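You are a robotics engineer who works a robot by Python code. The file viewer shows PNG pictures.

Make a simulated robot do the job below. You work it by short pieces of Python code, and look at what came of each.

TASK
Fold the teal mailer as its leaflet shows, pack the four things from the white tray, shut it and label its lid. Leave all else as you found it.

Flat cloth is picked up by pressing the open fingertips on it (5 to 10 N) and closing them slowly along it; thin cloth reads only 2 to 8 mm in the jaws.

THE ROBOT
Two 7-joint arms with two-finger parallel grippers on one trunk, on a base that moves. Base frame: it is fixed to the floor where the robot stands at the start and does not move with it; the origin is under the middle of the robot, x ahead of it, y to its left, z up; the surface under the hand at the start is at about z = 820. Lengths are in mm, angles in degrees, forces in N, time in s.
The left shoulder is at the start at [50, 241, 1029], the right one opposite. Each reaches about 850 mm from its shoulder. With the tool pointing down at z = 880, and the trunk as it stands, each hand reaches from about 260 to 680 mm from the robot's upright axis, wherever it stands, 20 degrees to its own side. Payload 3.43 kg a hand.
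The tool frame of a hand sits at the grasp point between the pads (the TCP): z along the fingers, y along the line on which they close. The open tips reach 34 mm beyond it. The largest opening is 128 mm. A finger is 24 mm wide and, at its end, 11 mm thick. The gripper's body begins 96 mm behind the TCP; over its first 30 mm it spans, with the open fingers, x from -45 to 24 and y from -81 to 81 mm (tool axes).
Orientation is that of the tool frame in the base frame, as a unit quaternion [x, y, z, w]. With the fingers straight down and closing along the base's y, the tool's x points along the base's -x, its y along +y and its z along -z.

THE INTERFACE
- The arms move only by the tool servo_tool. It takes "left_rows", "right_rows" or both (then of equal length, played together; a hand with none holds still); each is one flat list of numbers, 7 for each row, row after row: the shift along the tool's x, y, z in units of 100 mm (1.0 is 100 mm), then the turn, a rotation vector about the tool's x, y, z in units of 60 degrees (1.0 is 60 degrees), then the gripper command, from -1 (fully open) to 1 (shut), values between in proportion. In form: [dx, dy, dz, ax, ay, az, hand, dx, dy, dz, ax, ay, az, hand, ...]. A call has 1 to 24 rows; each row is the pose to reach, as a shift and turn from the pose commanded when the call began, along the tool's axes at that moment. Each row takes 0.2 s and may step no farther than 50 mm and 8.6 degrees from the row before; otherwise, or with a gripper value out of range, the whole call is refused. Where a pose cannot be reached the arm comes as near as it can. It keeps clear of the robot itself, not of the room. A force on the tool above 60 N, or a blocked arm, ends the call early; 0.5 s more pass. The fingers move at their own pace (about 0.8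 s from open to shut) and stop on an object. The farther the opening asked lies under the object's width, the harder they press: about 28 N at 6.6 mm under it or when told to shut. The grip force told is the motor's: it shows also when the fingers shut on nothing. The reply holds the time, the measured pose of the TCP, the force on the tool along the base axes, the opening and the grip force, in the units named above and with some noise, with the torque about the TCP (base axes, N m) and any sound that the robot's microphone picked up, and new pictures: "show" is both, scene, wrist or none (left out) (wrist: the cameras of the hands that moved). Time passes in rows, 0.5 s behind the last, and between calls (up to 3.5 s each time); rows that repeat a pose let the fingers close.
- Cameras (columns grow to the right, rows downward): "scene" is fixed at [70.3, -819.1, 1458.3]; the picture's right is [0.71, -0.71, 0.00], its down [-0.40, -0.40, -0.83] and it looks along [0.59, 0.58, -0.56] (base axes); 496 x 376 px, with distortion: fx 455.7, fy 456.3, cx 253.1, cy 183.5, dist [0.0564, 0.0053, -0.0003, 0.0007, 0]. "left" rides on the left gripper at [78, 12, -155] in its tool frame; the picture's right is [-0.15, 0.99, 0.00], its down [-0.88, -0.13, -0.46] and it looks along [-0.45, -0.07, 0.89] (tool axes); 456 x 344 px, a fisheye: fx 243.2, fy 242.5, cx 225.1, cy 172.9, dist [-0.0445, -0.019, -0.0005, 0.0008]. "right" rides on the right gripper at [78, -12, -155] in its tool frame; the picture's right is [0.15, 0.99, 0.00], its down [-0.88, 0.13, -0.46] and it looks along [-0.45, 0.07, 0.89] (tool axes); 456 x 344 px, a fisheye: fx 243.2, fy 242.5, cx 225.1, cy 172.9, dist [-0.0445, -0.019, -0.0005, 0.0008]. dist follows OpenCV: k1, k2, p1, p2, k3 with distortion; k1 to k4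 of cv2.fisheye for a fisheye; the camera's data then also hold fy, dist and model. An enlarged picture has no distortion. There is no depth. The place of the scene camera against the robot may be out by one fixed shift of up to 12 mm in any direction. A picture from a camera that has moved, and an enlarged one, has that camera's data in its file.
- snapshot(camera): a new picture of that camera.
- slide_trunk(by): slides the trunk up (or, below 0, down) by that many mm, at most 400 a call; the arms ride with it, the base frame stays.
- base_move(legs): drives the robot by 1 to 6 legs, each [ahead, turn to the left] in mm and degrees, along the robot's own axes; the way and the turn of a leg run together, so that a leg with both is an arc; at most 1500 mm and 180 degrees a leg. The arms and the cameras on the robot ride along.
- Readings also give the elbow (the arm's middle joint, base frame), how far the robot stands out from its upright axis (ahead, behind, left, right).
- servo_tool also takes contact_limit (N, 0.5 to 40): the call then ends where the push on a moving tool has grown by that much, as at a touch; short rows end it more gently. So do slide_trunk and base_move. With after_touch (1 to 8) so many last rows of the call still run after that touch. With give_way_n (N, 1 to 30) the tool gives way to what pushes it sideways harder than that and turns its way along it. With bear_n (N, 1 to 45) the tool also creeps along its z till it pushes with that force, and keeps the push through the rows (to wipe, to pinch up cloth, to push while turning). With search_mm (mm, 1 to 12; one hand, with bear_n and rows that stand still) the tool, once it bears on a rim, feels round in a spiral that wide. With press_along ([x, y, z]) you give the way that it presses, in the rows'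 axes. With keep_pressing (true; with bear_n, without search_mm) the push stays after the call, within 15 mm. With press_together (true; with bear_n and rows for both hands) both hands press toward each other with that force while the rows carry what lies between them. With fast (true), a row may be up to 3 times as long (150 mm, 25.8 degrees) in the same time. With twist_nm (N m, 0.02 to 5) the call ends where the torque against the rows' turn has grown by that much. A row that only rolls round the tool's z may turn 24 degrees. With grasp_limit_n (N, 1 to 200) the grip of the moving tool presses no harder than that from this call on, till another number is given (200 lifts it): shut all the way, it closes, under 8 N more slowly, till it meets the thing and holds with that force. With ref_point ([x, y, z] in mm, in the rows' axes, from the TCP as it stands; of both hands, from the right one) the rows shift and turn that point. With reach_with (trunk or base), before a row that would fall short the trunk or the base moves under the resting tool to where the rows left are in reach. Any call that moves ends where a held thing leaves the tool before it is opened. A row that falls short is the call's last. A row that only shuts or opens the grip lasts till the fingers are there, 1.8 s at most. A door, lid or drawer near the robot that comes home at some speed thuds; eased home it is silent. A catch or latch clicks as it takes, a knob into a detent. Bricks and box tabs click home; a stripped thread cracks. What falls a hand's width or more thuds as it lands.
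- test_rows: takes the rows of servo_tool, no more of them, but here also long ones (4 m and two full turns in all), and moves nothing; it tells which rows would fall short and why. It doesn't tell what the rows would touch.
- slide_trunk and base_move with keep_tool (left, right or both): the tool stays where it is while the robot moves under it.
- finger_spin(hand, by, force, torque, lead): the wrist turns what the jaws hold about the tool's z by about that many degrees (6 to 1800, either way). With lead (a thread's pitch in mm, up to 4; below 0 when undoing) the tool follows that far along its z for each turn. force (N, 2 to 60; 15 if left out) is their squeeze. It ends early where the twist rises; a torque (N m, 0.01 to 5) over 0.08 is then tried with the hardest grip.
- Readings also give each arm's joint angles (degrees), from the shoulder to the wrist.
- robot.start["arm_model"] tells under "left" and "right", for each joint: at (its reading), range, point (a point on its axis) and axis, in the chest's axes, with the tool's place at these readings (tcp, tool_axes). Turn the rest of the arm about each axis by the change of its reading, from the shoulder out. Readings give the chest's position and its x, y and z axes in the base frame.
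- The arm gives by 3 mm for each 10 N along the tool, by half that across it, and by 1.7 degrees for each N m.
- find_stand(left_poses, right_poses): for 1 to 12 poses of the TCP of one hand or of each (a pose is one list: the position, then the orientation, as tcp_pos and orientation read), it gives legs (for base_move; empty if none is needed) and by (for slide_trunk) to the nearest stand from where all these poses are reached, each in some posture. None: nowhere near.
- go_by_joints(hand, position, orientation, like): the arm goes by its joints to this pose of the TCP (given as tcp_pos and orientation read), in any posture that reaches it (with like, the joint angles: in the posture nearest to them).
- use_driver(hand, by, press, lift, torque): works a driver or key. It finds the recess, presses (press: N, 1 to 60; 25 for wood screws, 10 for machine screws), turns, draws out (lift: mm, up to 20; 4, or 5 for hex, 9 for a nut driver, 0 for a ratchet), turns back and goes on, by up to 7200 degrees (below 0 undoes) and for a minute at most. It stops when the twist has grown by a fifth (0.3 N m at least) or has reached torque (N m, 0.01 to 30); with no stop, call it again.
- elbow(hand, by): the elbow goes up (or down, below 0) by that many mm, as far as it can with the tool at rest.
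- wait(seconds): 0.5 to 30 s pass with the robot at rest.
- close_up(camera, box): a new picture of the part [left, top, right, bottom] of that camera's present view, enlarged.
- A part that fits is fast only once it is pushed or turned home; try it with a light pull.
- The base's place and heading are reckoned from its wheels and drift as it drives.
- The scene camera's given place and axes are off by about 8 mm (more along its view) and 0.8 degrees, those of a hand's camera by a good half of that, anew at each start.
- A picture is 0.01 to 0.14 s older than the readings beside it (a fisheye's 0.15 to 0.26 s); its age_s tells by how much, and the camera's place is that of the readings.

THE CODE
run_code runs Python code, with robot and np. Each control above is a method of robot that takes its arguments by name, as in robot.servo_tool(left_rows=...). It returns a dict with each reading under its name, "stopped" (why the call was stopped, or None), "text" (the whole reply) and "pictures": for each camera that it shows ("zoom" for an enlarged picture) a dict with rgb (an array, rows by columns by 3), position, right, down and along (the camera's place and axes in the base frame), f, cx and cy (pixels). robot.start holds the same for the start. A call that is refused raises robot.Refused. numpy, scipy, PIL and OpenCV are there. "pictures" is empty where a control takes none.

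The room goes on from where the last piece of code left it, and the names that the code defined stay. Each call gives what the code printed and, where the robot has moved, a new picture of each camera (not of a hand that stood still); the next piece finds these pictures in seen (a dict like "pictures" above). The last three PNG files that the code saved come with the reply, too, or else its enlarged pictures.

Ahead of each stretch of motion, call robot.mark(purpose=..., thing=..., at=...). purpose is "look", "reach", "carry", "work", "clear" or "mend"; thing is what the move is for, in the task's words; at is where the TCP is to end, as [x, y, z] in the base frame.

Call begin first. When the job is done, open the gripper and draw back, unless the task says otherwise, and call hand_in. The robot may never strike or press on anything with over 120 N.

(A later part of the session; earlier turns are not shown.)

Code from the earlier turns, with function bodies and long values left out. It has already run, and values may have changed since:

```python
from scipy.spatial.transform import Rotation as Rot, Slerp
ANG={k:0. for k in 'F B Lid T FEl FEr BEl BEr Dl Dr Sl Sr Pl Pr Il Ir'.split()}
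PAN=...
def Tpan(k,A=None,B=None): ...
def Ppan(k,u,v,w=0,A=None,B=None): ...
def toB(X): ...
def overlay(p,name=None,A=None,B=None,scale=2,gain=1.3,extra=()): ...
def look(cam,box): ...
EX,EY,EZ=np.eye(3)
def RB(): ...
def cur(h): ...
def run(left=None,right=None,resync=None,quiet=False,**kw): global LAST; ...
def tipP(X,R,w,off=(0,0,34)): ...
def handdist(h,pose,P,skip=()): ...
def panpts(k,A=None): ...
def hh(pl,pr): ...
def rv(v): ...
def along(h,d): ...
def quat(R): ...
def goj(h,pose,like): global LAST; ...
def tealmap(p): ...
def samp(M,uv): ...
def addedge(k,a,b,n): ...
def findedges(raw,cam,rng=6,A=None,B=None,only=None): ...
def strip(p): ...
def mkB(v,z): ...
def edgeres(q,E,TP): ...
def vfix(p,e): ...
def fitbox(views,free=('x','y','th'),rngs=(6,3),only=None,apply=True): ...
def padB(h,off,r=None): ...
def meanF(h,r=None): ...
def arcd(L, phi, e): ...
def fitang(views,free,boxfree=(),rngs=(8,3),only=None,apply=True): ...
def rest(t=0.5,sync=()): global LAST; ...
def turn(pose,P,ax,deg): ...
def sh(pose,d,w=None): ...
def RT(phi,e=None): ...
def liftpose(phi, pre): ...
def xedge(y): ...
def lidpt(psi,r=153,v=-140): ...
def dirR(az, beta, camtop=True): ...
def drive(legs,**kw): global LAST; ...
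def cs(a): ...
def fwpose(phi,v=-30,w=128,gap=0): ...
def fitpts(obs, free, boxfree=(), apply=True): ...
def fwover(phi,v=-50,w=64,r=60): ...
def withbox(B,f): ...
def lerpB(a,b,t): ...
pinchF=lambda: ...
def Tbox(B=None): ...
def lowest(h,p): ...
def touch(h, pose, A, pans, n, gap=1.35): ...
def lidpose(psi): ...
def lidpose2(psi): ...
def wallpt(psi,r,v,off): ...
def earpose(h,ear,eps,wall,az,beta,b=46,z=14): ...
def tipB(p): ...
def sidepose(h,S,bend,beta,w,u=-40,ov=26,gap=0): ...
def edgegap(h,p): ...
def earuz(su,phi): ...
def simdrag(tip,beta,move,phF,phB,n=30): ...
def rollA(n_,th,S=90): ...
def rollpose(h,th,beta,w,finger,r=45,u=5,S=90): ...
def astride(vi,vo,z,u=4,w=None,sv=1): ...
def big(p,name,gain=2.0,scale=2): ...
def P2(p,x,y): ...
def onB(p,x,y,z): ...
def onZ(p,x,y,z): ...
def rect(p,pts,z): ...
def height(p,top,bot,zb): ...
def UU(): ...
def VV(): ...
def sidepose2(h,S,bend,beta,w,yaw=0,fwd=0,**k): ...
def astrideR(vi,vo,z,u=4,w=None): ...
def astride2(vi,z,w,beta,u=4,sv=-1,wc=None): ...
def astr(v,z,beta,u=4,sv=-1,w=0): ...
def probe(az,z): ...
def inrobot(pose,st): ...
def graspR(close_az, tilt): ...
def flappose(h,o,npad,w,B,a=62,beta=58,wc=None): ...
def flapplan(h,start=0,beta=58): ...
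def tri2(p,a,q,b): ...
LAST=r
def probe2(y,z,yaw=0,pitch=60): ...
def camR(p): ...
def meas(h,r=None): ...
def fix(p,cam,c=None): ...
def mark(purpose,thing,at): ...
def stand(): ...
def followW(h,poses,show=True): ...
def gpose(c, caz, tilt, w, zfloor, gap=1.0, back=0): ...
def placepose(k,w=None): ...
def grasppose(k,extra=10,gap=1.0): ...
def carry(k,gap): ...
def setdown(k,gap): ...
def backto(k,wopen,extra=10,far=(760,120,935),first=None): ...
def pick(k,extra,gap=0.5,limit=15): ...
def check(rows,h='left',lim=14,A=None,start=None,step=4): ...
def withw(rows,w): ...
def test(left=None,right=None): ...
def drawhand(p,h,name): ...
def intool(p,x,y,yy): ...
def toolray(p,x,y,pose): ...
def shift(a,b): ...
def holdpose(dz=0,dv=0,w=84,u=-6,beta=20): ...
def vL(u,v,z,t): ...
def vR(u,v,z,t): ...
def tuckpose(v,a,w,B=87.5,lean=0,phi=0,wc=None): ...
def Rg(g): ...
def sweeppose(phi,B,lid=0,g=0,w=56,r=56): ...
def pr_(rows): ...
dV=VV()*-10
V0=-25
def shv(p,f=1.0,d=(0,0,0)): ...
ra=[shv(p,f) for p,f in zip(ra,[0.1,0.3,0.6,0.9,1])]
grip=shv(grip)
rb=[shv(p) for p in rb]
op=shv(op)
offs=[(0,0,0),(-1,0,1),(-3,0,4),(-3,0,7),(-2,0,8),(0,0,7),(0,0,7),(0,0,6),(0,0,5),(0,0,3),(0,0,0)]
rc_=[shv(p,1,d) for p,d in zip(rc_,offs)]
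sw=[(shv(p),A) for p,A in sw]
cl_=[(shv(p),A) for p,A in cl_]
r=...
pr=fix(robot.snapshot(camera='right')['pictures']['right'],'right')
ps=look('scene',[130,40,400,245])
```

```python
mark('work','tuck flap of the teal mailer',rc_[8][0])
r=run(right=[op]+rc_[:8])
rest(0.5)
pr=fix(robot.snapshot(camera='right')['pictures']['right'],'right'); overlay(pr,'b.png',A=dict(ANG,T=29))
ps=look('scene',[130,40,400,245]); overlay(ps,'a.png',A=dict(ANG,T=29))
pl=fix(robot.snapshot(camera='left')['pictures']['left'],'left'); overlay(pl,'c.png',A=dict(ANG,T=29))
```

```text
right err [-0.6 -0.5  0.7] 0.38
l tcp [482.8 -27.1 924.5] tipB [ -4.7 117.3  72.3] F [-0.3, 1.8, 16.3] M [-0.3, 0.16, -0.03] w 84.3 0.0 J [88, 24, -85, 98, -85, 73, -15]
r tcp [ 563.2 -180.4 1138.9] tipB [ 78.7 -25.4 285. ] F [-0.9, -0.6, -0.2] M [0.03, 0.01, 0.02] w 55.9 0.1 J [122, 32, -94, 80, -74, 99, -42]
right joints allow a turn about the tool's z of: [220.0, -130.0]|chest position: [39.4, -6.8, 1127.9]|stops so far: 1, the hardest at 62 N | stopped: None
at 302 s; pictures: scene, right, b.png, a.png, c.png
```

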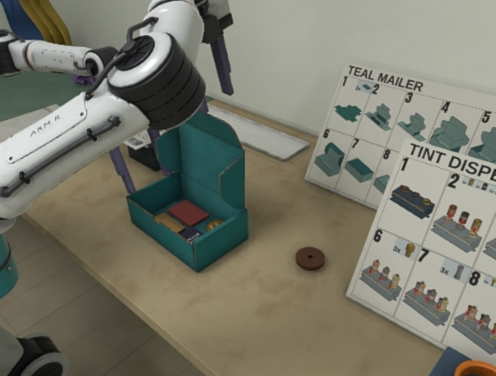

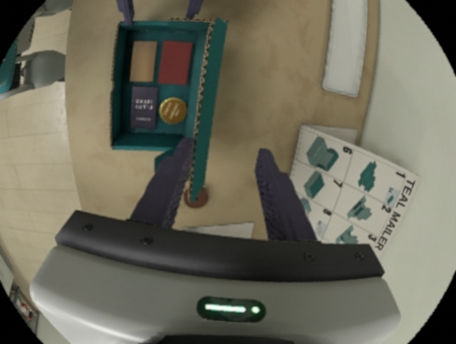

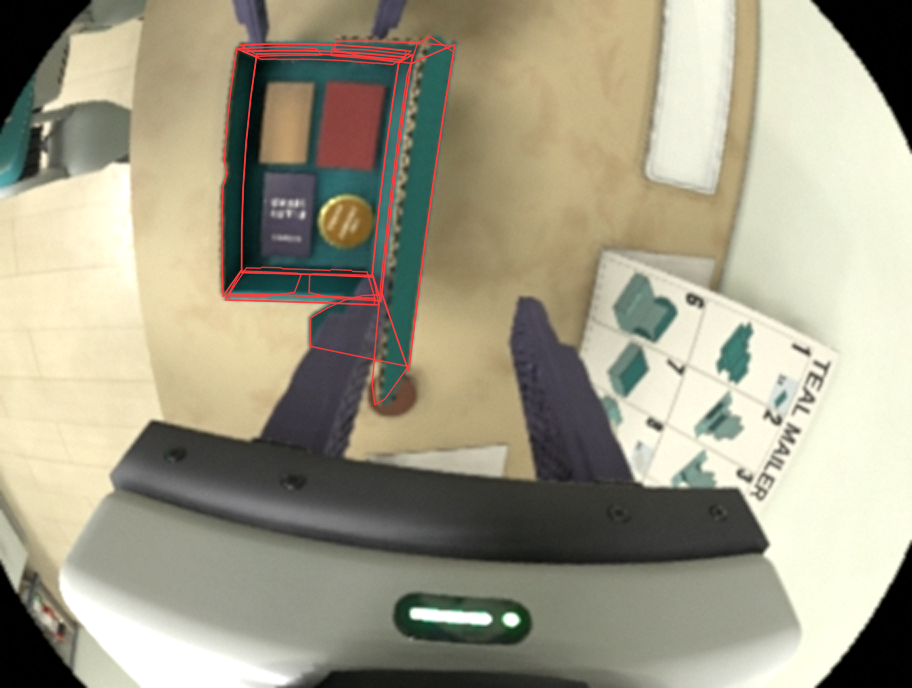

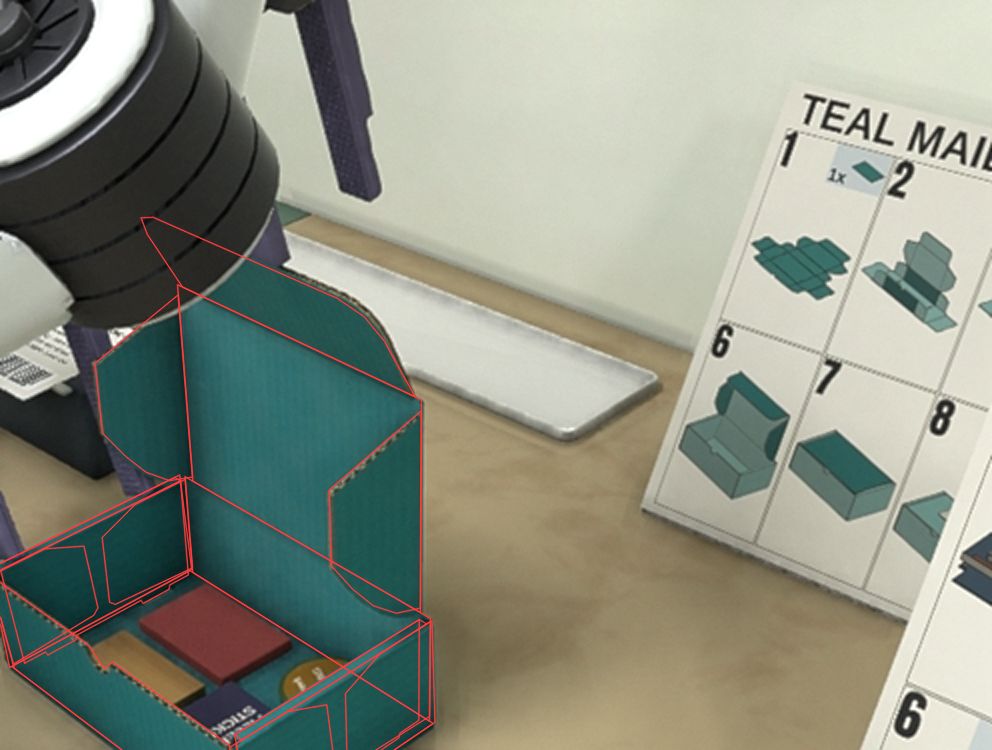

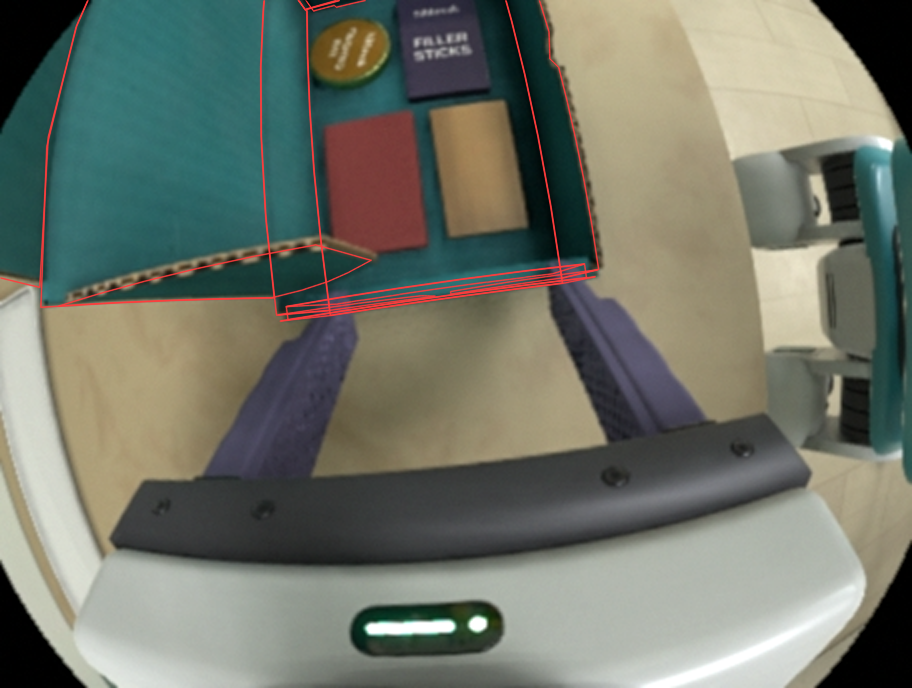

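```python
rows=rc_[8:]+[p for p,A in sw]
mark('work','tuck flap of the teal mailer',rows[-1][0])
r=run(right=rows)
rest(0.5); print(meanF('right'))
A=sw[-1][1]
pr=fix(robot.snapshot(camera='right')['pictures']['right'],'right'); overlay(pr,'b.png',A=A)
ps=look('scene',[130,40,400,245]); overlay(ps,'a.png',A=A)
pl=fix(robot.snapshot(camera='left')['pictures']['left'],'left'); overlay(pl,'c.png',A=A)
```

```text
right err [-0.9 -0.4  2.3] 0.12
l tcp [482.9 -27.  924.5] tipB [ -4.5 117.4  72.3] F [0.2, 1.5, 16.6] M [-0.31, 0.19, -0.03] w 84.3 0.3 J [88, 24, -85, 98, -85, 73, -15]
r tcp [ 549.1 -180.8 1056.8] tipB [ 57.1 -25.3 202.1] F [-0.2, -1.1, 4.7] M [-0.02, 0.17, 0.02] w 55.8 0.5 J [114, 31, -97, 80, -70, 99, -43]
right joints allow a turn about the tool's z of: [230.0, -130.0]|chest position: [39.2, -6.7, 1127.5]|stops so far: 1, the hardest at 62 N | stopped: None
[-0.7457421  -1.26967268  5.12      ]
at 305 s; pictures: scene, right, b.png, a.png, c.png
```

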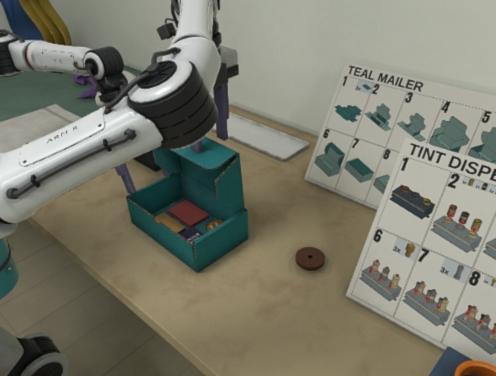

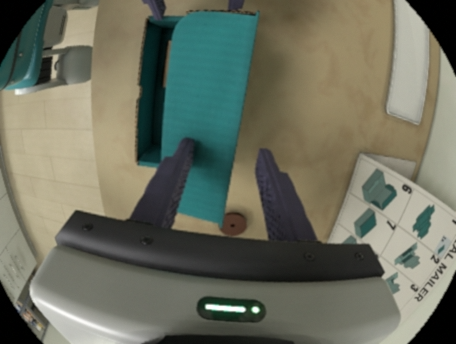

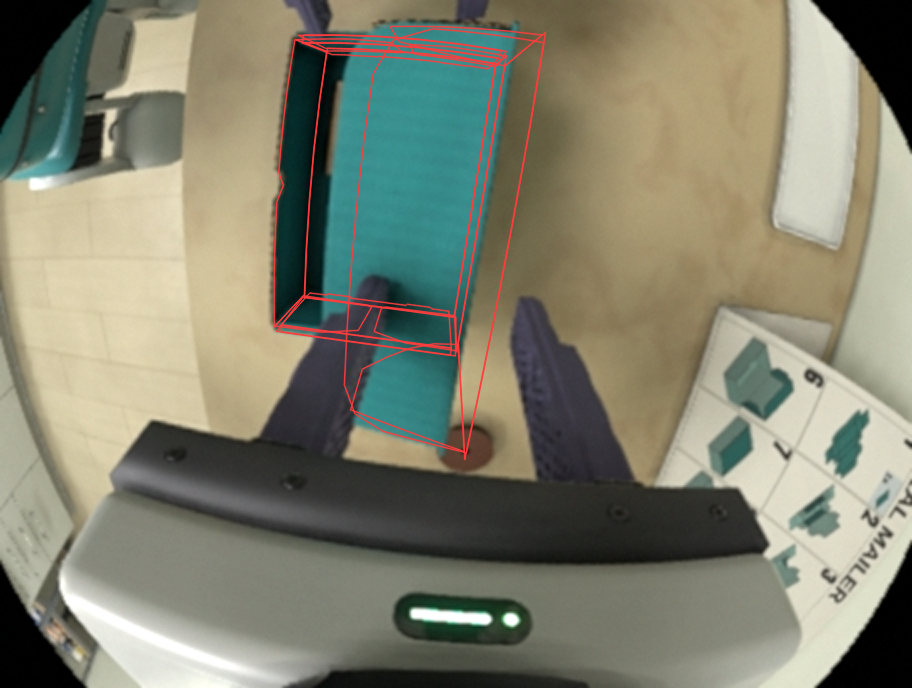

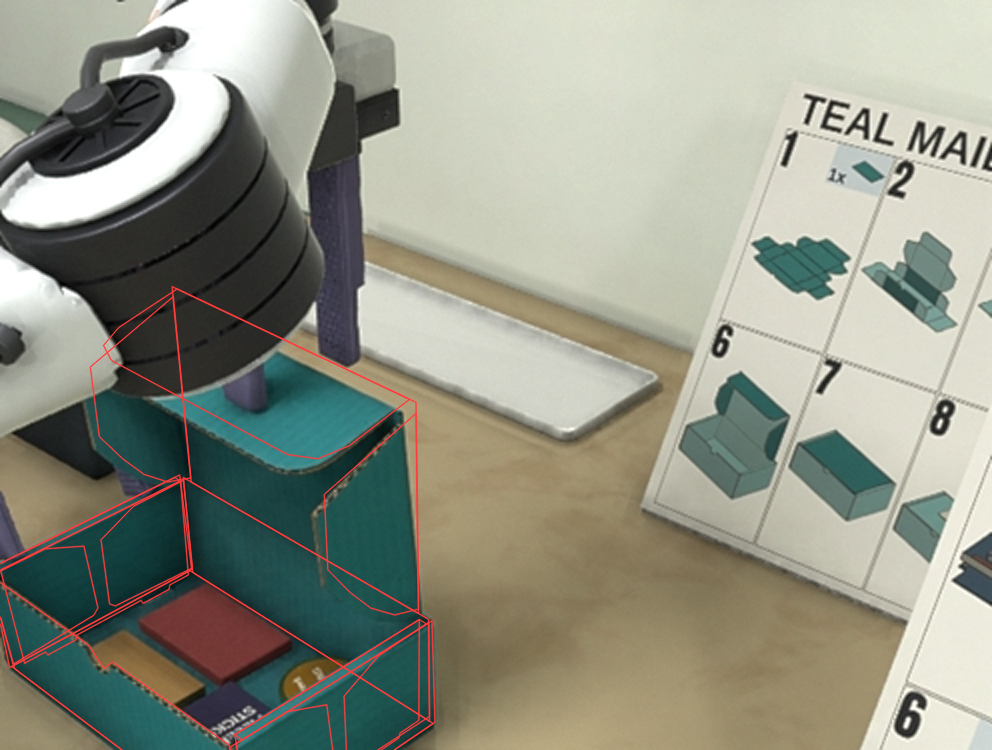

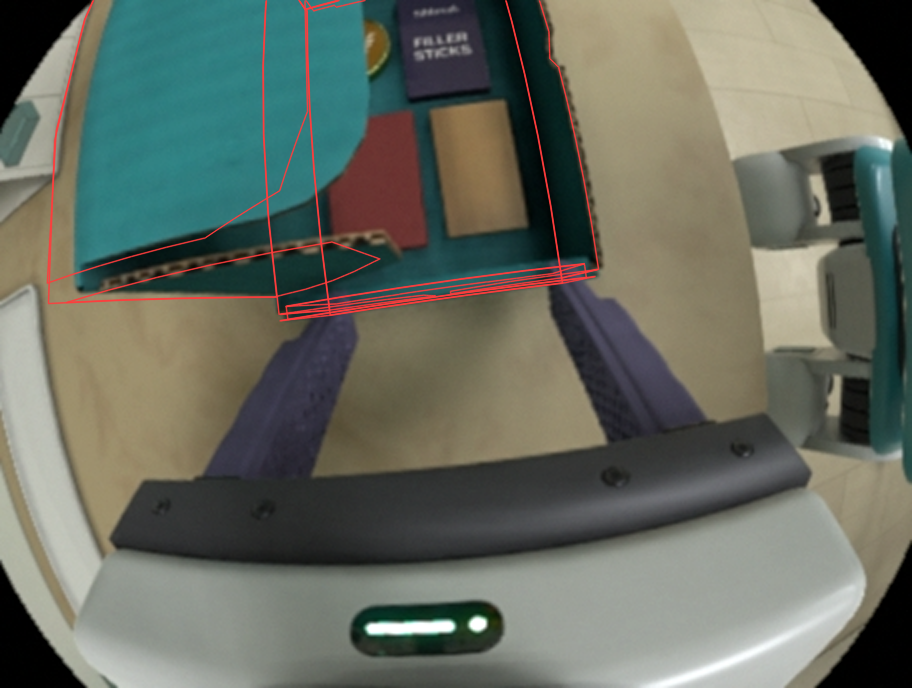

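```python
ps=look('scene',[170,125,260,193]); big(ps,'a.png',1.5)
pr=fix(robot.snapshot(camera='right')['pictures']['right'],'right'); pl=fix(robot.snapshot(camera='left')['pictures']['left'],'left')
A1=dict(ANG,B=90.7,Lid=2.5,T=100)
overlay(ps,'b.png',A=A1); overlay(pr,'c.png',A=A1)
print(ps['rgb'].shape)
```

```text
(375, 496, 3)
at 305 s; pictures: a.png, b.png, c.png
```

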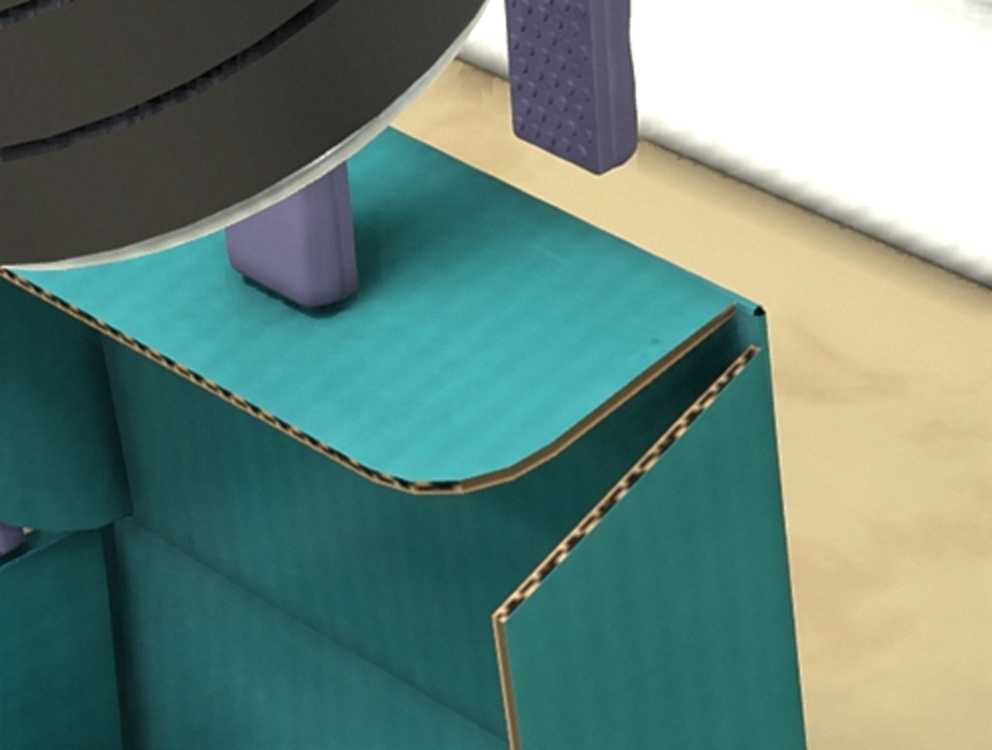

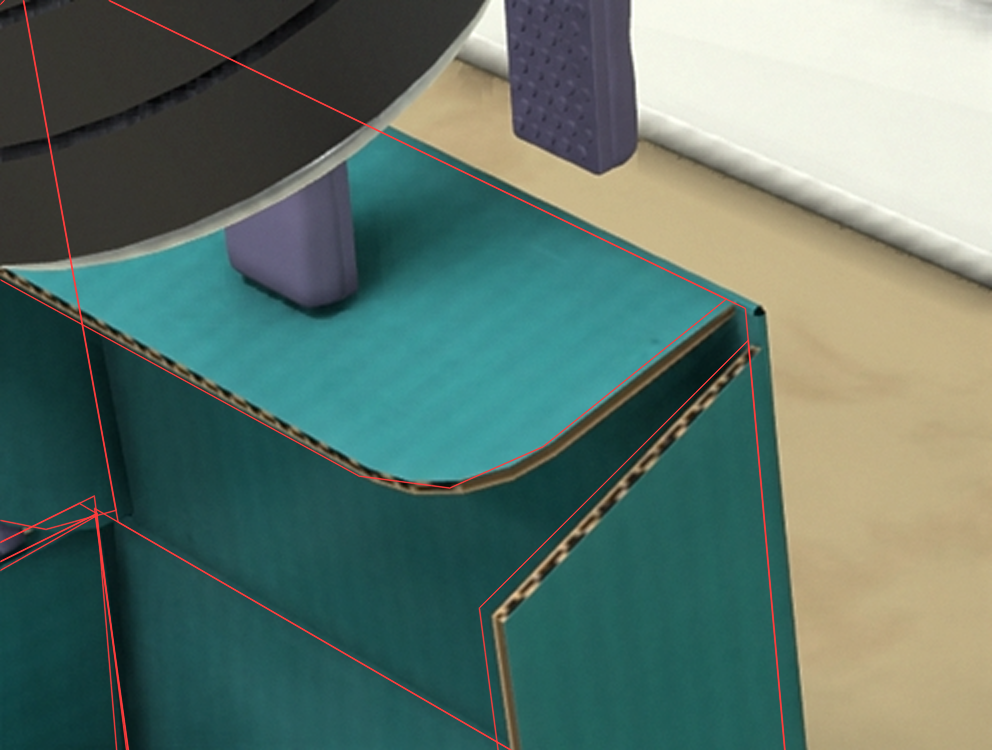

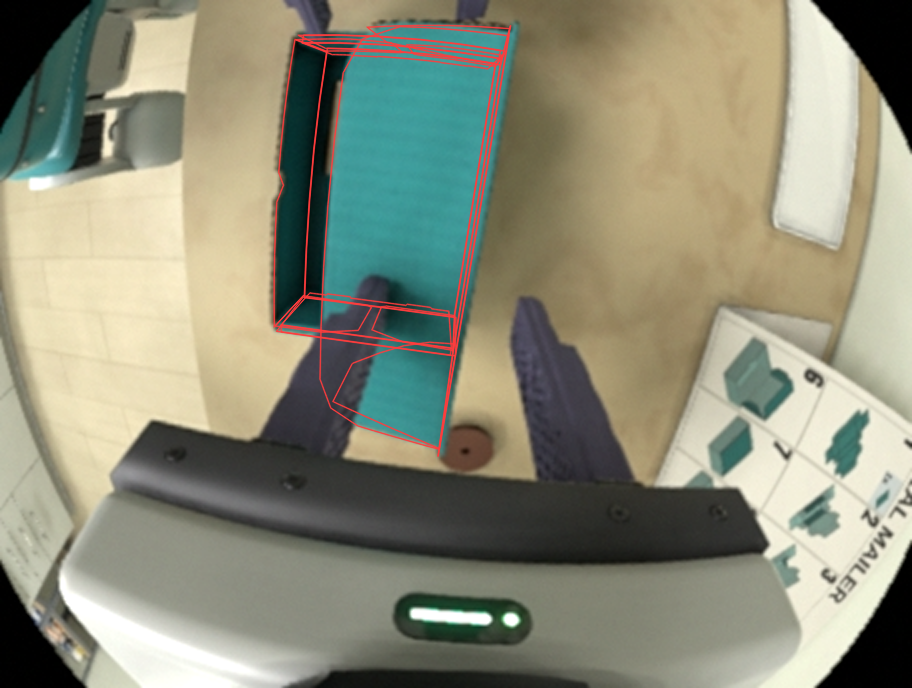

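```python
def AA(B,al,phi): return dict(ANG,B=B,Lid=180-al-B,T=phi)
RHO=2.0
def pinpose(B,al,phi,g,r,w=56):
    A=AA(B,al,phi); X=Ppan('T',276.5+r,V0,-(1.35+RHO),A)
    p=tipP(X,Rg(g),w,(0,-(w/2+RHO),34-RHO))
    T=Tpan('T',A); n=T[:3,2]   # inward normal
    F=5.0*n; z=p[1][:,2]; d=z*(F@z)*0.45+(F-z*(F@z))*0.2
    return (p[0]+d,p[1],w),A
def reargap(p,A):
    C=p[0]+p[1]@np.array([0,p[2]/2+RHO,34-RHO]); q=np.linalg.inv(Tpan('Lid',A))@np.r_[C,1]
    return round(276.5-q[0],1),round(-q[2]-1.35-RHO,1)
p0,A0=pinpose(90.7,87,98,0,34.5); print(tipB(p0),toB(cur('right')[0]+cur('right')[1][:,2]*34).round(1),toB(p0[0]+p0[1][:,2]*34).round(1))
plan=[(90.6,83,99,0),(90.4,77,100,0),(90,70,101,0),(89.3,63,101.5,0),(88.3,56,102,2),(87.3,49,102.5,5),(86.3,43,103,8),(85.7,38,103,10),(85.3,35,103,11),
      (85,31,103,12),(85,27,103,13),(85,23,103,14),(85,21,103,15)]
cl2=[]
for B,al,phi,g in plan:
    r_=34.5-RHO*np.radians((180-al+phi-g)-191)
    p,A=pinpose(B,al,phi,g,r_); cl2.append((p,A))
    print(al,tipB(p),'rear',reargap(p,A),'flap tip',toB(Ppan('T',343.5,0,0,A)).round(1)[[0,2]],'hh',hh(meas('left')+(84,),p),'F',handdist('right',p,panpts('F',A)))
test(right=[p for p,A in cl2]);
```

```text
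[ 57. -25. 200.] [ 58.1 -25.  199.8] [ 56.8 -25.  199.8]
83 [ 48. -25. 196.] rear (np.float64(11.6), np.float64(21.8)) flap tip [-12.6 188. ] hh (60.3, 'cam') F (148.2, 'fing')
77 [ 36. -25. 190.] rear (np.float64(18.2), np.float64(20.9)) flap tip [-23.4 177.9] hh (54.6, 'cam') F (136.3, 'fing')
70 [ 23. -25. 181.] rear (np.float64(25.7), np.float64(19.0)) flap tip [-34.4 164.9] hh (47.5, 'cam') F (122.2, 'fing')
63 [ 11. -25. 171.] rear (np.float64(32.5), np.float64(16.3)) flap tip [-43.6 151.1] hh (40.2, 'cam') F (108.0, 'fing')
56 [  1. -25. 160.] rear (np.float64(37.2), np.float64(13.9)) flap tip [-50.6 136.3] hh (33.8, 'cam') F (93.1, 'fing')
49 [ -7. -25. 149.] rear (np.float64(40.8), np.float64(11.8)) flap tip [-55.7 120.6] hh (29.0, 'cam') F (77.7, 'fing')
43 [-13. -25. 139.] rear (np.float64(43.5), np.float64(10.0)) flap tip [-58.2 106.6] hh (25.2, 'cam') F (64.1, 'fing')
38 [-18. -25. 129.] rear (np.float64(45.8), np.float64(8.1)) flap tip [-59.8  94.9] hh (21.9, 'cam') F (52.6, 'fing')
35 [-20. -25. 123.] rear (np.float64(47.3), np.float64(6.8)) flap tip [-60.3  87.8] hh (20.0, 'cam') F (45.8, 'fing')
31 [-22. -25. 115.] rear (np.float64(49.4), np.float64(4.6)) flap tip [-60.6  78.3] hh (17.5, 'cam') F (36.6, 'fing')
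27 [-25. -25. 107.] rear (np.float64(51.4), np.float64(2.4)) flap tip [-60.7  68.8] hh (17.1, 'cam') F (27.4, 'fing')
23 [-27. -25.  98.] rear (np.float64(53.3), np.float64(0.1)) flap tip [-60.1  59.3] hh (19.2, 'cam') F (18.4, 'fing')
21 [-27. -25.  94.] rear (np.float64(53.9), np.float64(-0.7)) flap tip [-59.5  54.6] hh (23.1, 'cam') F (14.0, 'fing')
every row is in reach
at 305 s; pictures: scene
```

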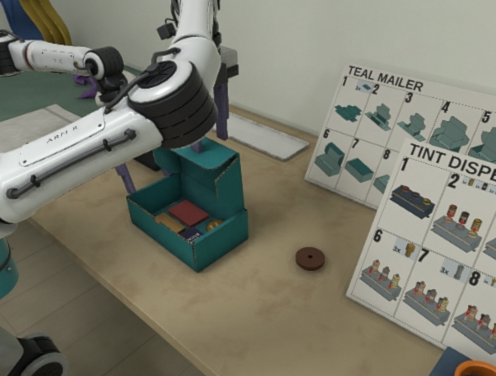

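```python
def Rgl(g,lean): return Rot.from_rotvec(VV()*np.radians(-g)).as_matrix()@dirR(90,lean,True)
def pinpose(B,al,phi,g,r,w=56,lean=0):
    A=AA(B,al,phi); X=Ppan('T',276.5+r,V0-10,-(1.35+RHO),A)
    p=tipP(X,Rgl(g,lean),w,(10,-(w/2+RHO),34-RHO))
    T=Tpan('T',A); n=T[:3,2]
    F=5.0*n; z=p[1][:,2]; d=z*(F@z)*0.45+(F-z*(F@z))*0.2
    return (p[0]+d,p[1],w),A
print((RB().T@Rgl(0,0)).round(2))
cl2=[]
for i,(B,al,phi,g) in enumerate(plan):
    r_=34.5-RHO*np.radians((180-al+phi-g)-191)
    p,A=pinpose(B,al,phi,g,r_,lean=min(4,0.6*(i+1))); cl2.append((p,A))
    print(al,tipB(p),'rear',reargap(p,A),'hh',hh(meas('left')+(84,),p))
rows=[p for p,A in cl2[:9]]
mark('work','lid of the teal mailer',rows[-1][0])
r=run(right=rows)
rest(0.5); print(meanF('right'),meanF('left'))
A=cl2[8][1]
pr=fix(robot.snapshot(camera='right')['pictures']['right'],'right'); overlay(pr,'b.png',A=A)
ps=look('scene',[110,130,290,280]); overlay(ps,'a.png',A=A)
pl=fix(robot.snapshot(camera='left')['pictures']['left'],'left'); overlay(pl,'c.png',A=A)
```

```text
[[ 0.  1.  0.]
 [ 1. -0.  0.]
 [ 0.  0. -1.]]
83 [ 48. -45. 196.] rear (np.float64(11.7), np.float64(21.8)) hh (74.3, 'cam')
77 [ 36. -45. 190.] rear (np.float64(18.4), np.float64(20.8)) hh (71.7, 'cam')
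70 [ 23. -45. 181.] rear (np.float64(26.0), np.float64(18.9)) hh (68.2, 'cam')
63 [ 11. -45. 170.] rear (np.float64(32.9), np.float64(16.1)) hh (64.9, 'cam')
56 [  1. -45. 160.] rear (np.float64(37.6), np.float64(13.7)) hh (62.4, 'cam')
49 [ -7. -45. 148.] rear (np.float64(41.3), np.float64(11.4)) hh (59.7, 'cam')
43 [-13. -45. 138.] rear (np.float64(44.0), np.float64(9.6)) hh (57.2, 'cam')
38 [-17. -45. 129.] rear (np.float64(46.3), np.float64(7.6)) hh (53.9, 'cam')
35 [-20. -45. 123.] rear (np.float64(47.8), np.float64(6.3)) hh (52.0, 'cam')
31 [-22. -45. 115.] rear (np.float64(49.9), np.float64(4.1)) hh (49.2, 'cam')
27 [-25. -45. 106.] rear (np.float64(51.8), np.float64(1.9)) hh (47.2, 'cam')
23 [-27. -45.  98.] rear (np.float64(53.7), np.float64(-0.5)) hh (47.0, 'cam')
21 [-27. -45.  94.] rear (np.float64(54.3), np.float64(-1.3)) hh (48.3, 'cam')
right err [ 0.5 -0.8  3.8] 0.45
l tcp [482.9 -26.9 924.4] tipB [ -4.5 117.5  72.2] F [-0.3, 0.4, 16.8] M [-0.3, 0.23, 0.0] w 84.3 0.1 J [88, 24, -85, 98, -86, 73, -15]
r tcp [ 466.9 -205.6  980.5] tipB [-18.9 -45.6 126.6] F [-1.3, -0.4, 4.6] M [-0.01, -0.12, -0.01] w 57.3 3.5 J [112, 54, -100, 119, -83, 82, -27]
right joints allow a turn about the tool's z of: [200.0, -140.0]|chest position: [39.2, -6.6, 1128.3]|stops so far: 1, the hardest at 62 N | stopped: None
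[-1.56162551 -0.03641105  5.21      ] [-0.37756242  0.45071789 16.91      ]
at 308 s; pictures: scene, right, b.png, a.png, c.png
```

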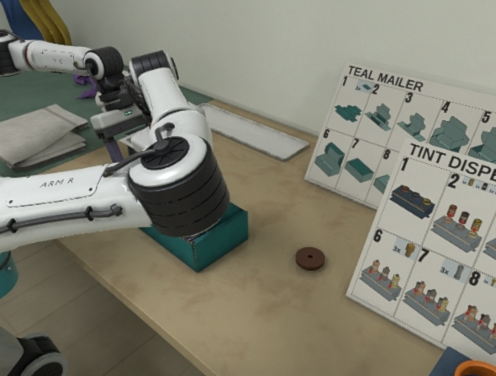

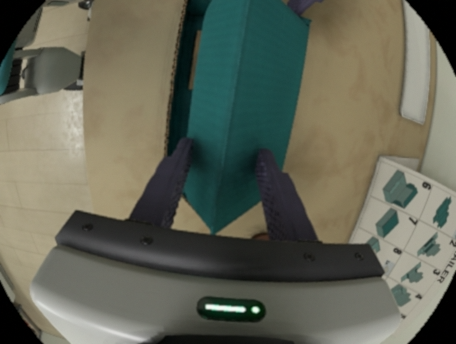

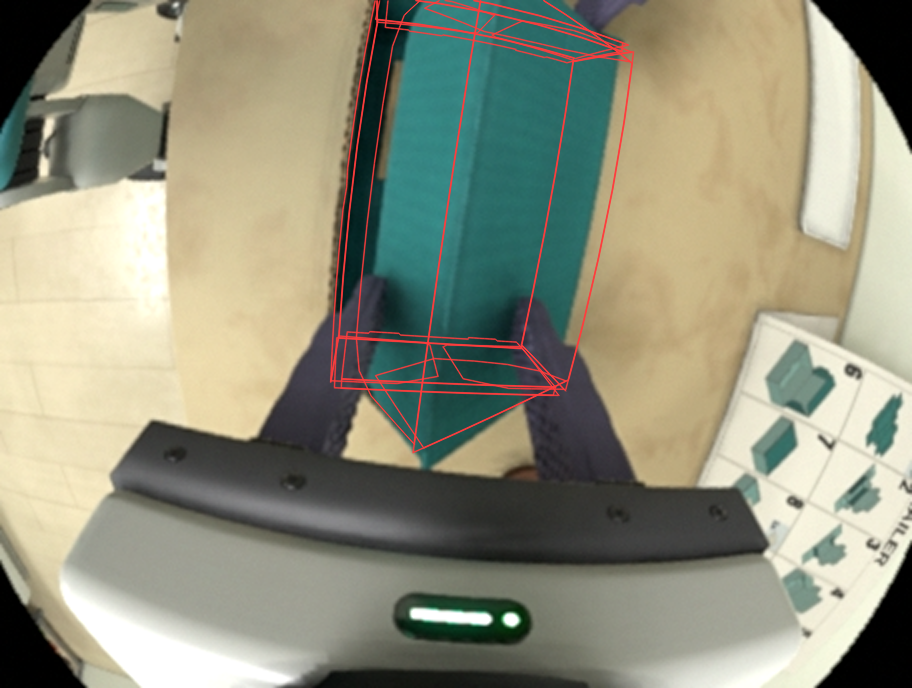

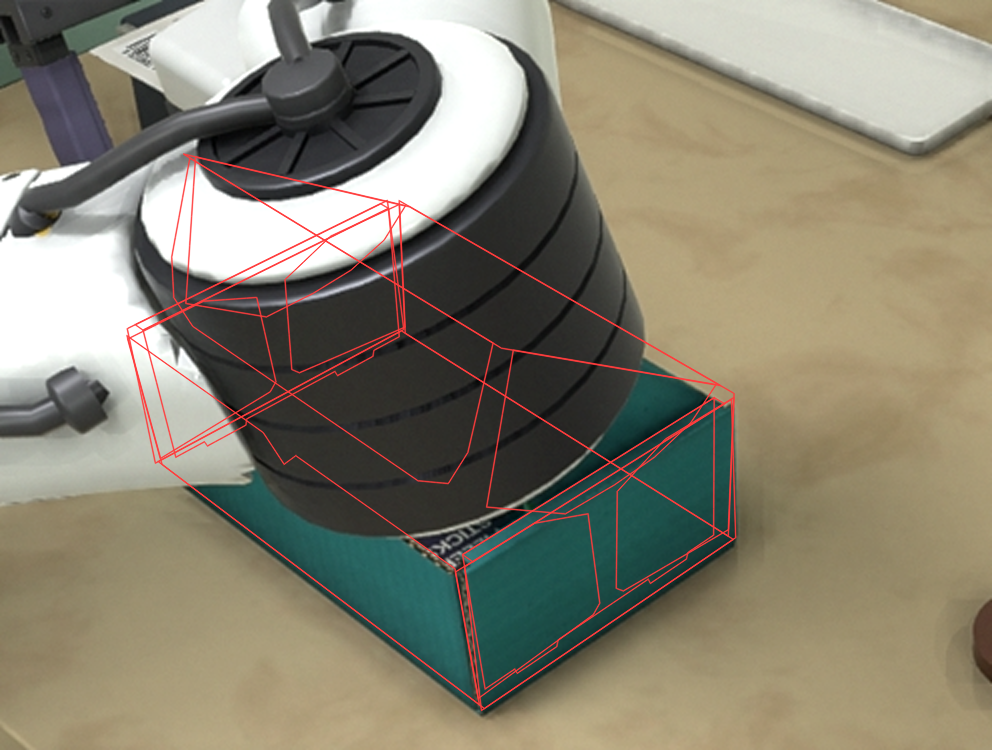

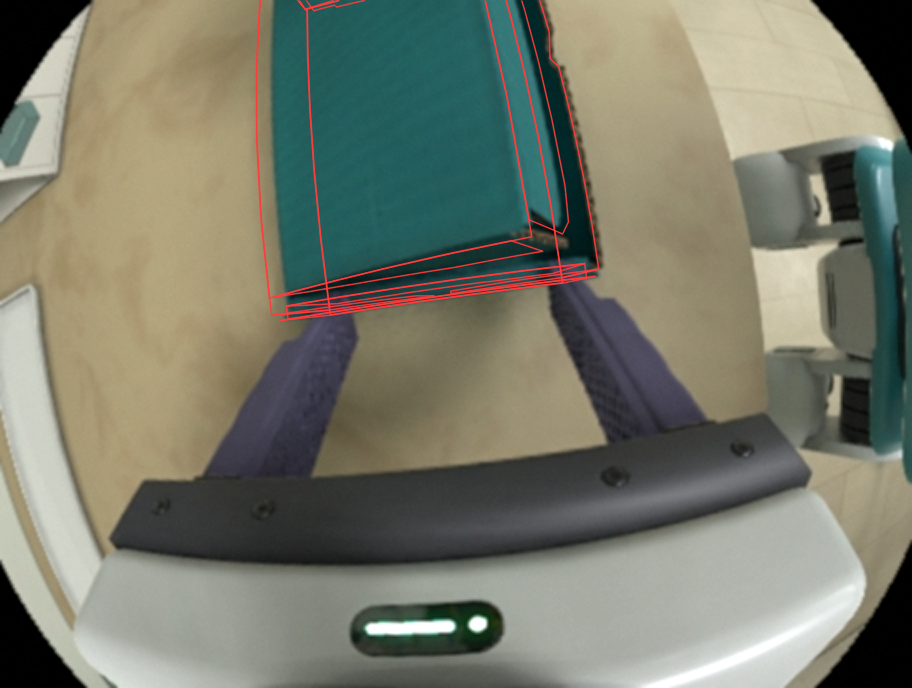

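```python
V0=-45
zl=look('left',[125,60,315,170]); zr=look('right',[140,0,330,250])
A=AA(90,40,104)
overlay(zl,'a.png',A=A,gain=1.8); overlay(zr,'b.png',A=A,gain=1.6)
print(padB('right',(0,-28.6,34)),padB('right',(0,28.6,34)))
print(reargap(meas('right')+(57.3,),A))
```

```text
[-47.04184385 -45.65105091 120.78625705] [  9.02453858 -45.52039181 132.11690973]
(np.float64(50.3), np.float64(6.2))
at 308 s; pictures: a.png, b.png
```

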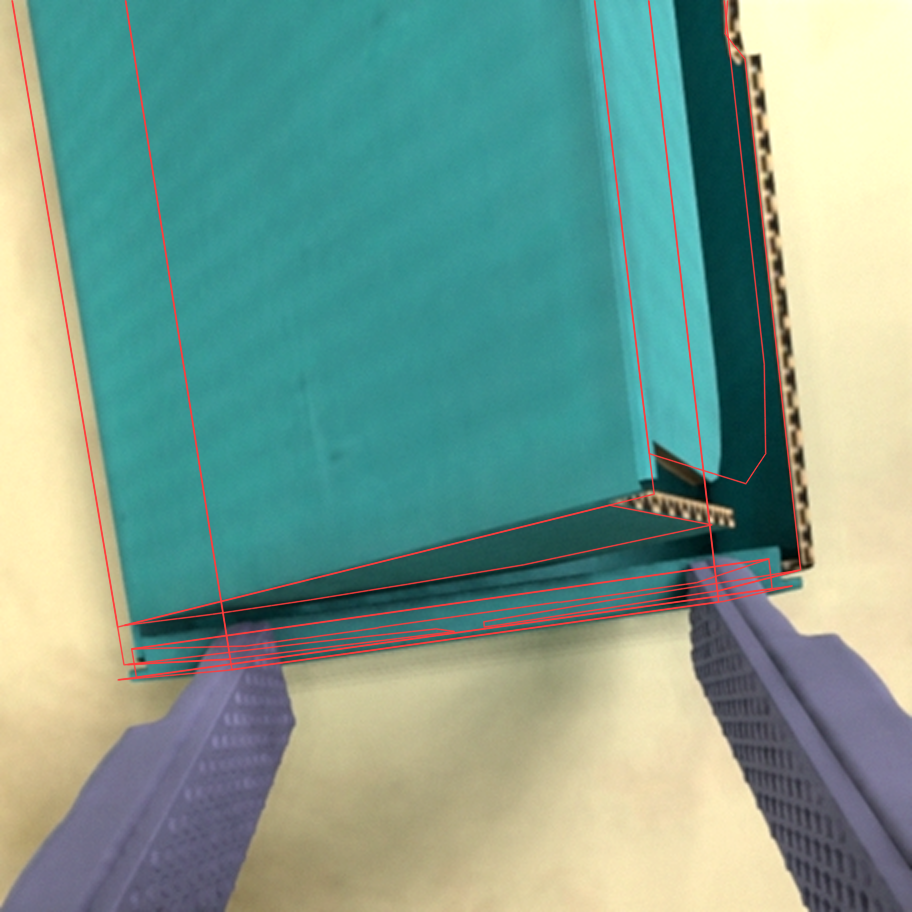

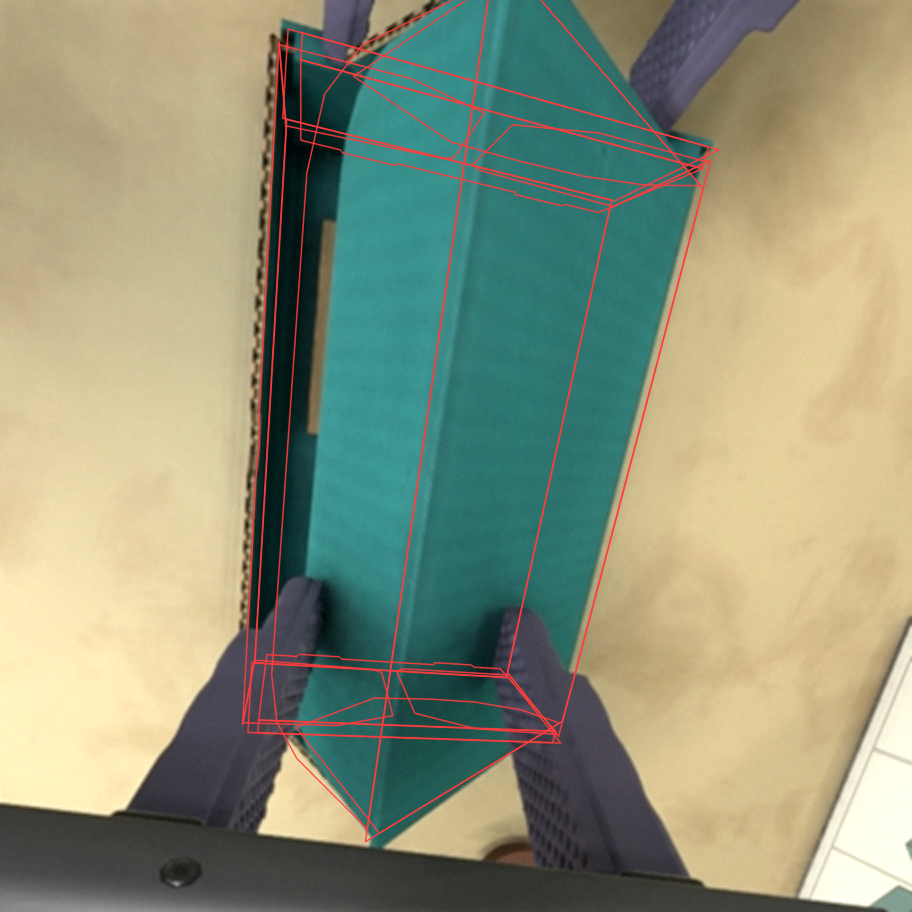

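```python
ANG.update(B=90.5,Lid=46,T=108)
A,_=fitpts([(zl,'Lid',276.5,102,646,484),(zr,'Lid',276.5,-102,377,843),(zl,'T',343.5,75,718,425),(zl,'Lid',142,102,140,634),(zr,'T',343.5,75,345,150)],['B','Lid','T'])
print('alpha',180-A['B']-A['Lid'])
m=meas('right')+(57.3,)
def frontgap(p,A):
    C=p[0]+p[1]@np.array([0,-(p[2]/2+RHO),34-RHO]); q=np.linalg.inv(Tpan('T',A))@np.r_[C,1]
    return round(q[0]-276.5,1),round(-q[2]-1.35-RHO,1)
print(reargap(m,A),frontgap(m,A),toB(Ppan('T',343.5,0,0,A)))
overlay(zl,'a.png',A=A,gain=1.8); overlay(zr,'b.png',A=A,gain=1.6);
```

```text
{'B': 92.4, 'Lid': 44.8, 'T': 114.1} {} res [0.5 2.9 9.3 2.6 6.3]
alpha 42.86135184804363
(np.float64(52.1), np.float64(4.1)) (np.float64(45.3), np.float64(-0.9)) [-5.41330223e+01 -2.66453526e-14  1.00987506e+02]
at 308 s; pictures: a.png, b.png
```

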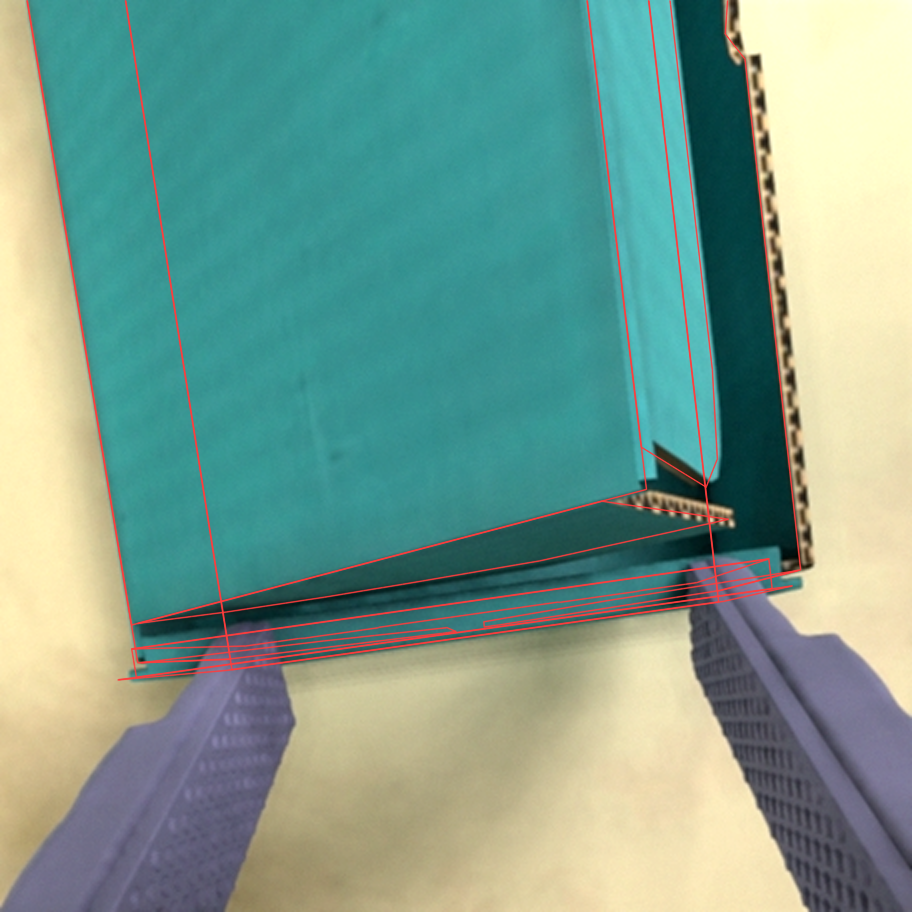

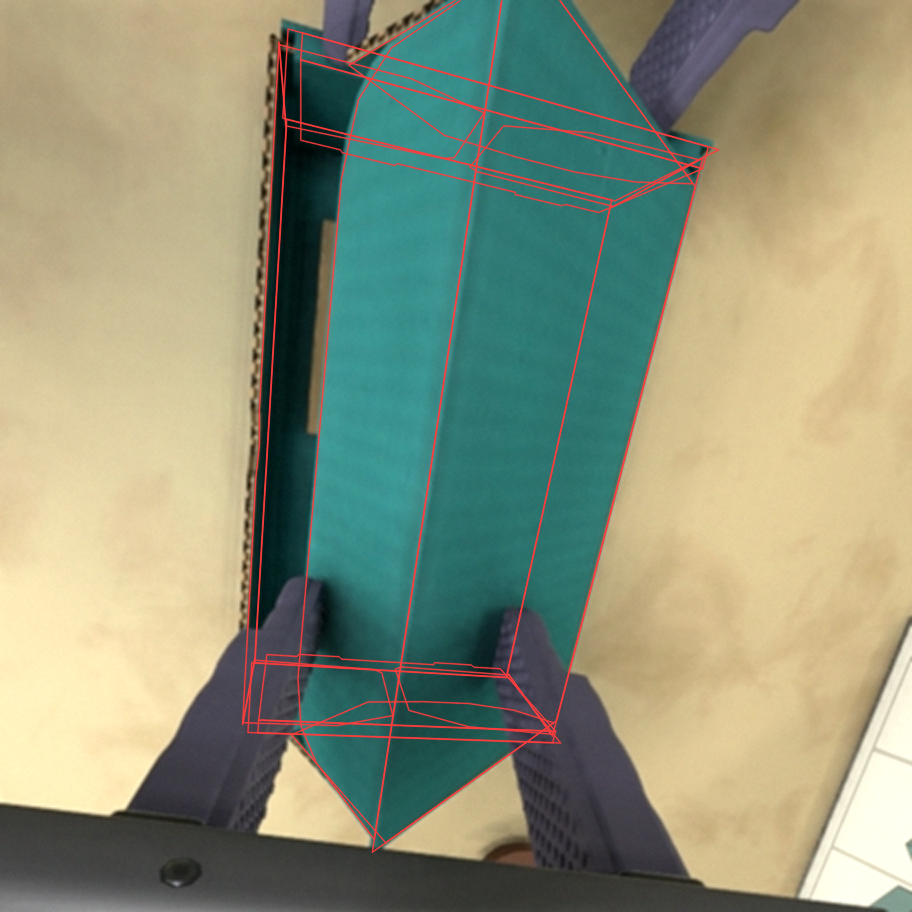

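```python
def rearpose(B,al,g,s,gap=4.1,w=56,lean=4,F=4.5):
    A=AA(B,al,100); X=Ppan('Lid',276.5-s,V0,-(1.35+RHO+gap),A)
    p=tipP(X,Rgl(g,lean),w,(0,(57.3/2+RHO),34-RHO))
    return (p[0]-EZ*F*0.6,p[1],w),A
p0,_=rearpose(92.4,42.9,11,52.1); print(toB(p0[0]).round(1),toB(cur('right')[0]).round(1))
seq=[(92,38,53.2,4.0,5),(91.7,33,52.3,3.8,5),(91.5,28.5,51,3.6,4.5),(91.3,25,48.5,3.3,4.5),(91.2,22,43,3,4),(91,19,35,2.7,4),(91,15,26,2.3,4),(91,11,17,2,4),(91,7,8,1.6,4),(91,3.5,0,1.3,4),(91,1,-4,1,4),(91,0,-5,1,4)]
cl3=[]
for B,al,ag,gap,F in seq:
    p,A=rearpose(B,al,ag-al,52.1+RHO*np.radians(54-ag),gap,F=F); cl3.append((p,A))
    print(al,tipB(p),'rear z',toB(p[0]+p[1]@np.array([0,30,34])).round(1),'hh',hh(meas('left')+(84,),p),'F',handdist('right',p,panpts('F',A)))
test(right=[p for p,A in cl3]);
```

```text
[-25.5 -47.2 157.3] [-26.1 -47.2 156. ]
38 [-23. -45. 116.] rear z [  6.  -44.9 124.4] hh (51.9, 'cam') F (35.1, 'fing')
33 [-27. -45. 109.] rear z [  1.7 -44.9 118.7] hh (56.2, 'cam') F (24.5, 'fing')
28.5 [-29. -45. 102.] rear z [ -1.8 -44.9 113.6] hh (63.4, 'cam') F (15.8, 'fing')
25 [-32. -45.  97.] rear z [ -4.2 -44.9 109. ] hh (67.3, 'cam') F (9.9, 'fing')
22 [-34. -45.  94.] rear z [ -6.1 -44.9 105.1] hh (63.6, 'cam') F (7.5, 'fing')
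19 [-37. -45.  93.] rear z [ -7.7 -44.9 100.8] hh (54.9, 'cam') F (8.5, 'fing')
15 [-39. -45.  89.] rear z [ -9.7 -44.9  95. ] hh (48.3, 'cam') F (9.2, 'fing')
11 [-41. -45.  86.] rear z [-11.3 -44.9  89.3] hh (44.5, 'cam') F (9.3, 'fing')
7 [-42. -45.  83.] rear z [-12.5 -44.9  83.3] hh (44.4, 'cam') F (8.9, 'fing')
3.5 [-43. -45.  80.] rear z [-13.1 -44.9  78.2] hh (44.5, 'cam') F (8.4, 'fing')
1 [-43. -45.  77.] rear z [-13.4 -44.9  74.4] hh (44.7, 'cam') F (6.2, 'fing')
0 [-43. -45.  76.] rear z [-13.4 -44.9  73. ] hh (44.9, 'cam') F (4.8, 'fing')
every row is in reach
at 308 s; pictures: scene
```

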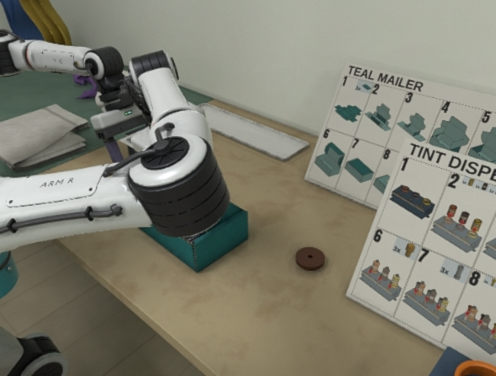

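```python
rows=[p for p,A in cl3]
mark('work','lid of the teal mailer',rows[-1][0])
r=run(right=rows,contact_limit=12)
print([l for l in r['text'].split('\n') if 'sound' in l.lower() or 'heard' in l.lower() or 'click' in l.lower()])
rest(0.5); print(meanF('right'),meanF('left'),padB('right',(0,30,34)))
A=AA(91,0,90)
pr=fix(robot.snapshot(camera='right')['pictures']['right'],'right'); overlay(pr,'b.png',A=A)
ps=look('scene',[110,150,290,280]); overlay(ps,'a.png',A=A)
zl=look('left',[125,0,315,170]); big(zl,'c.png',1.6)
```

```text
l tcp [481.7 -27.2 925.9] tipB [ -5.9 117.2  73.7] F [-0.4, -0.1, 2.5] M [-0.05, 0.02, -0.02] w 84.2 0.1 J [88, 24, -85, 98, -85, 73, -15]
r tcp [ 447.5 -205.8  942.8] tipB [-39.8 -45.1  88.6] F [-1.8, -0.9, 1.4] M [-0.04, 0.1, 0.02] w 55.8 0.1 J [110, 55, -102, 123, -85, 80, -25]
right joints allow a turn about the tool's z of: [190.0, -140.0]|chest position: [39.9, -6.9, 1124.7]|stops so far: 1, the hardest at 62 N|stopped in row 9 (right hand): the held thing left the tool; the commanded pose is now the measured one | stopped: stopped in row 9 (right hand): the held thing left the tool; the commanded pose is now the measured one
[]
[-0.72898911 -0.66990662 -0.19      ] [-0.82197049  1.37348626  3.05      ] [ -9.91708021 -44.98191199  93.23613253]
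at 311 s; pictures: scene, right, b.png, a.png, c.png
```

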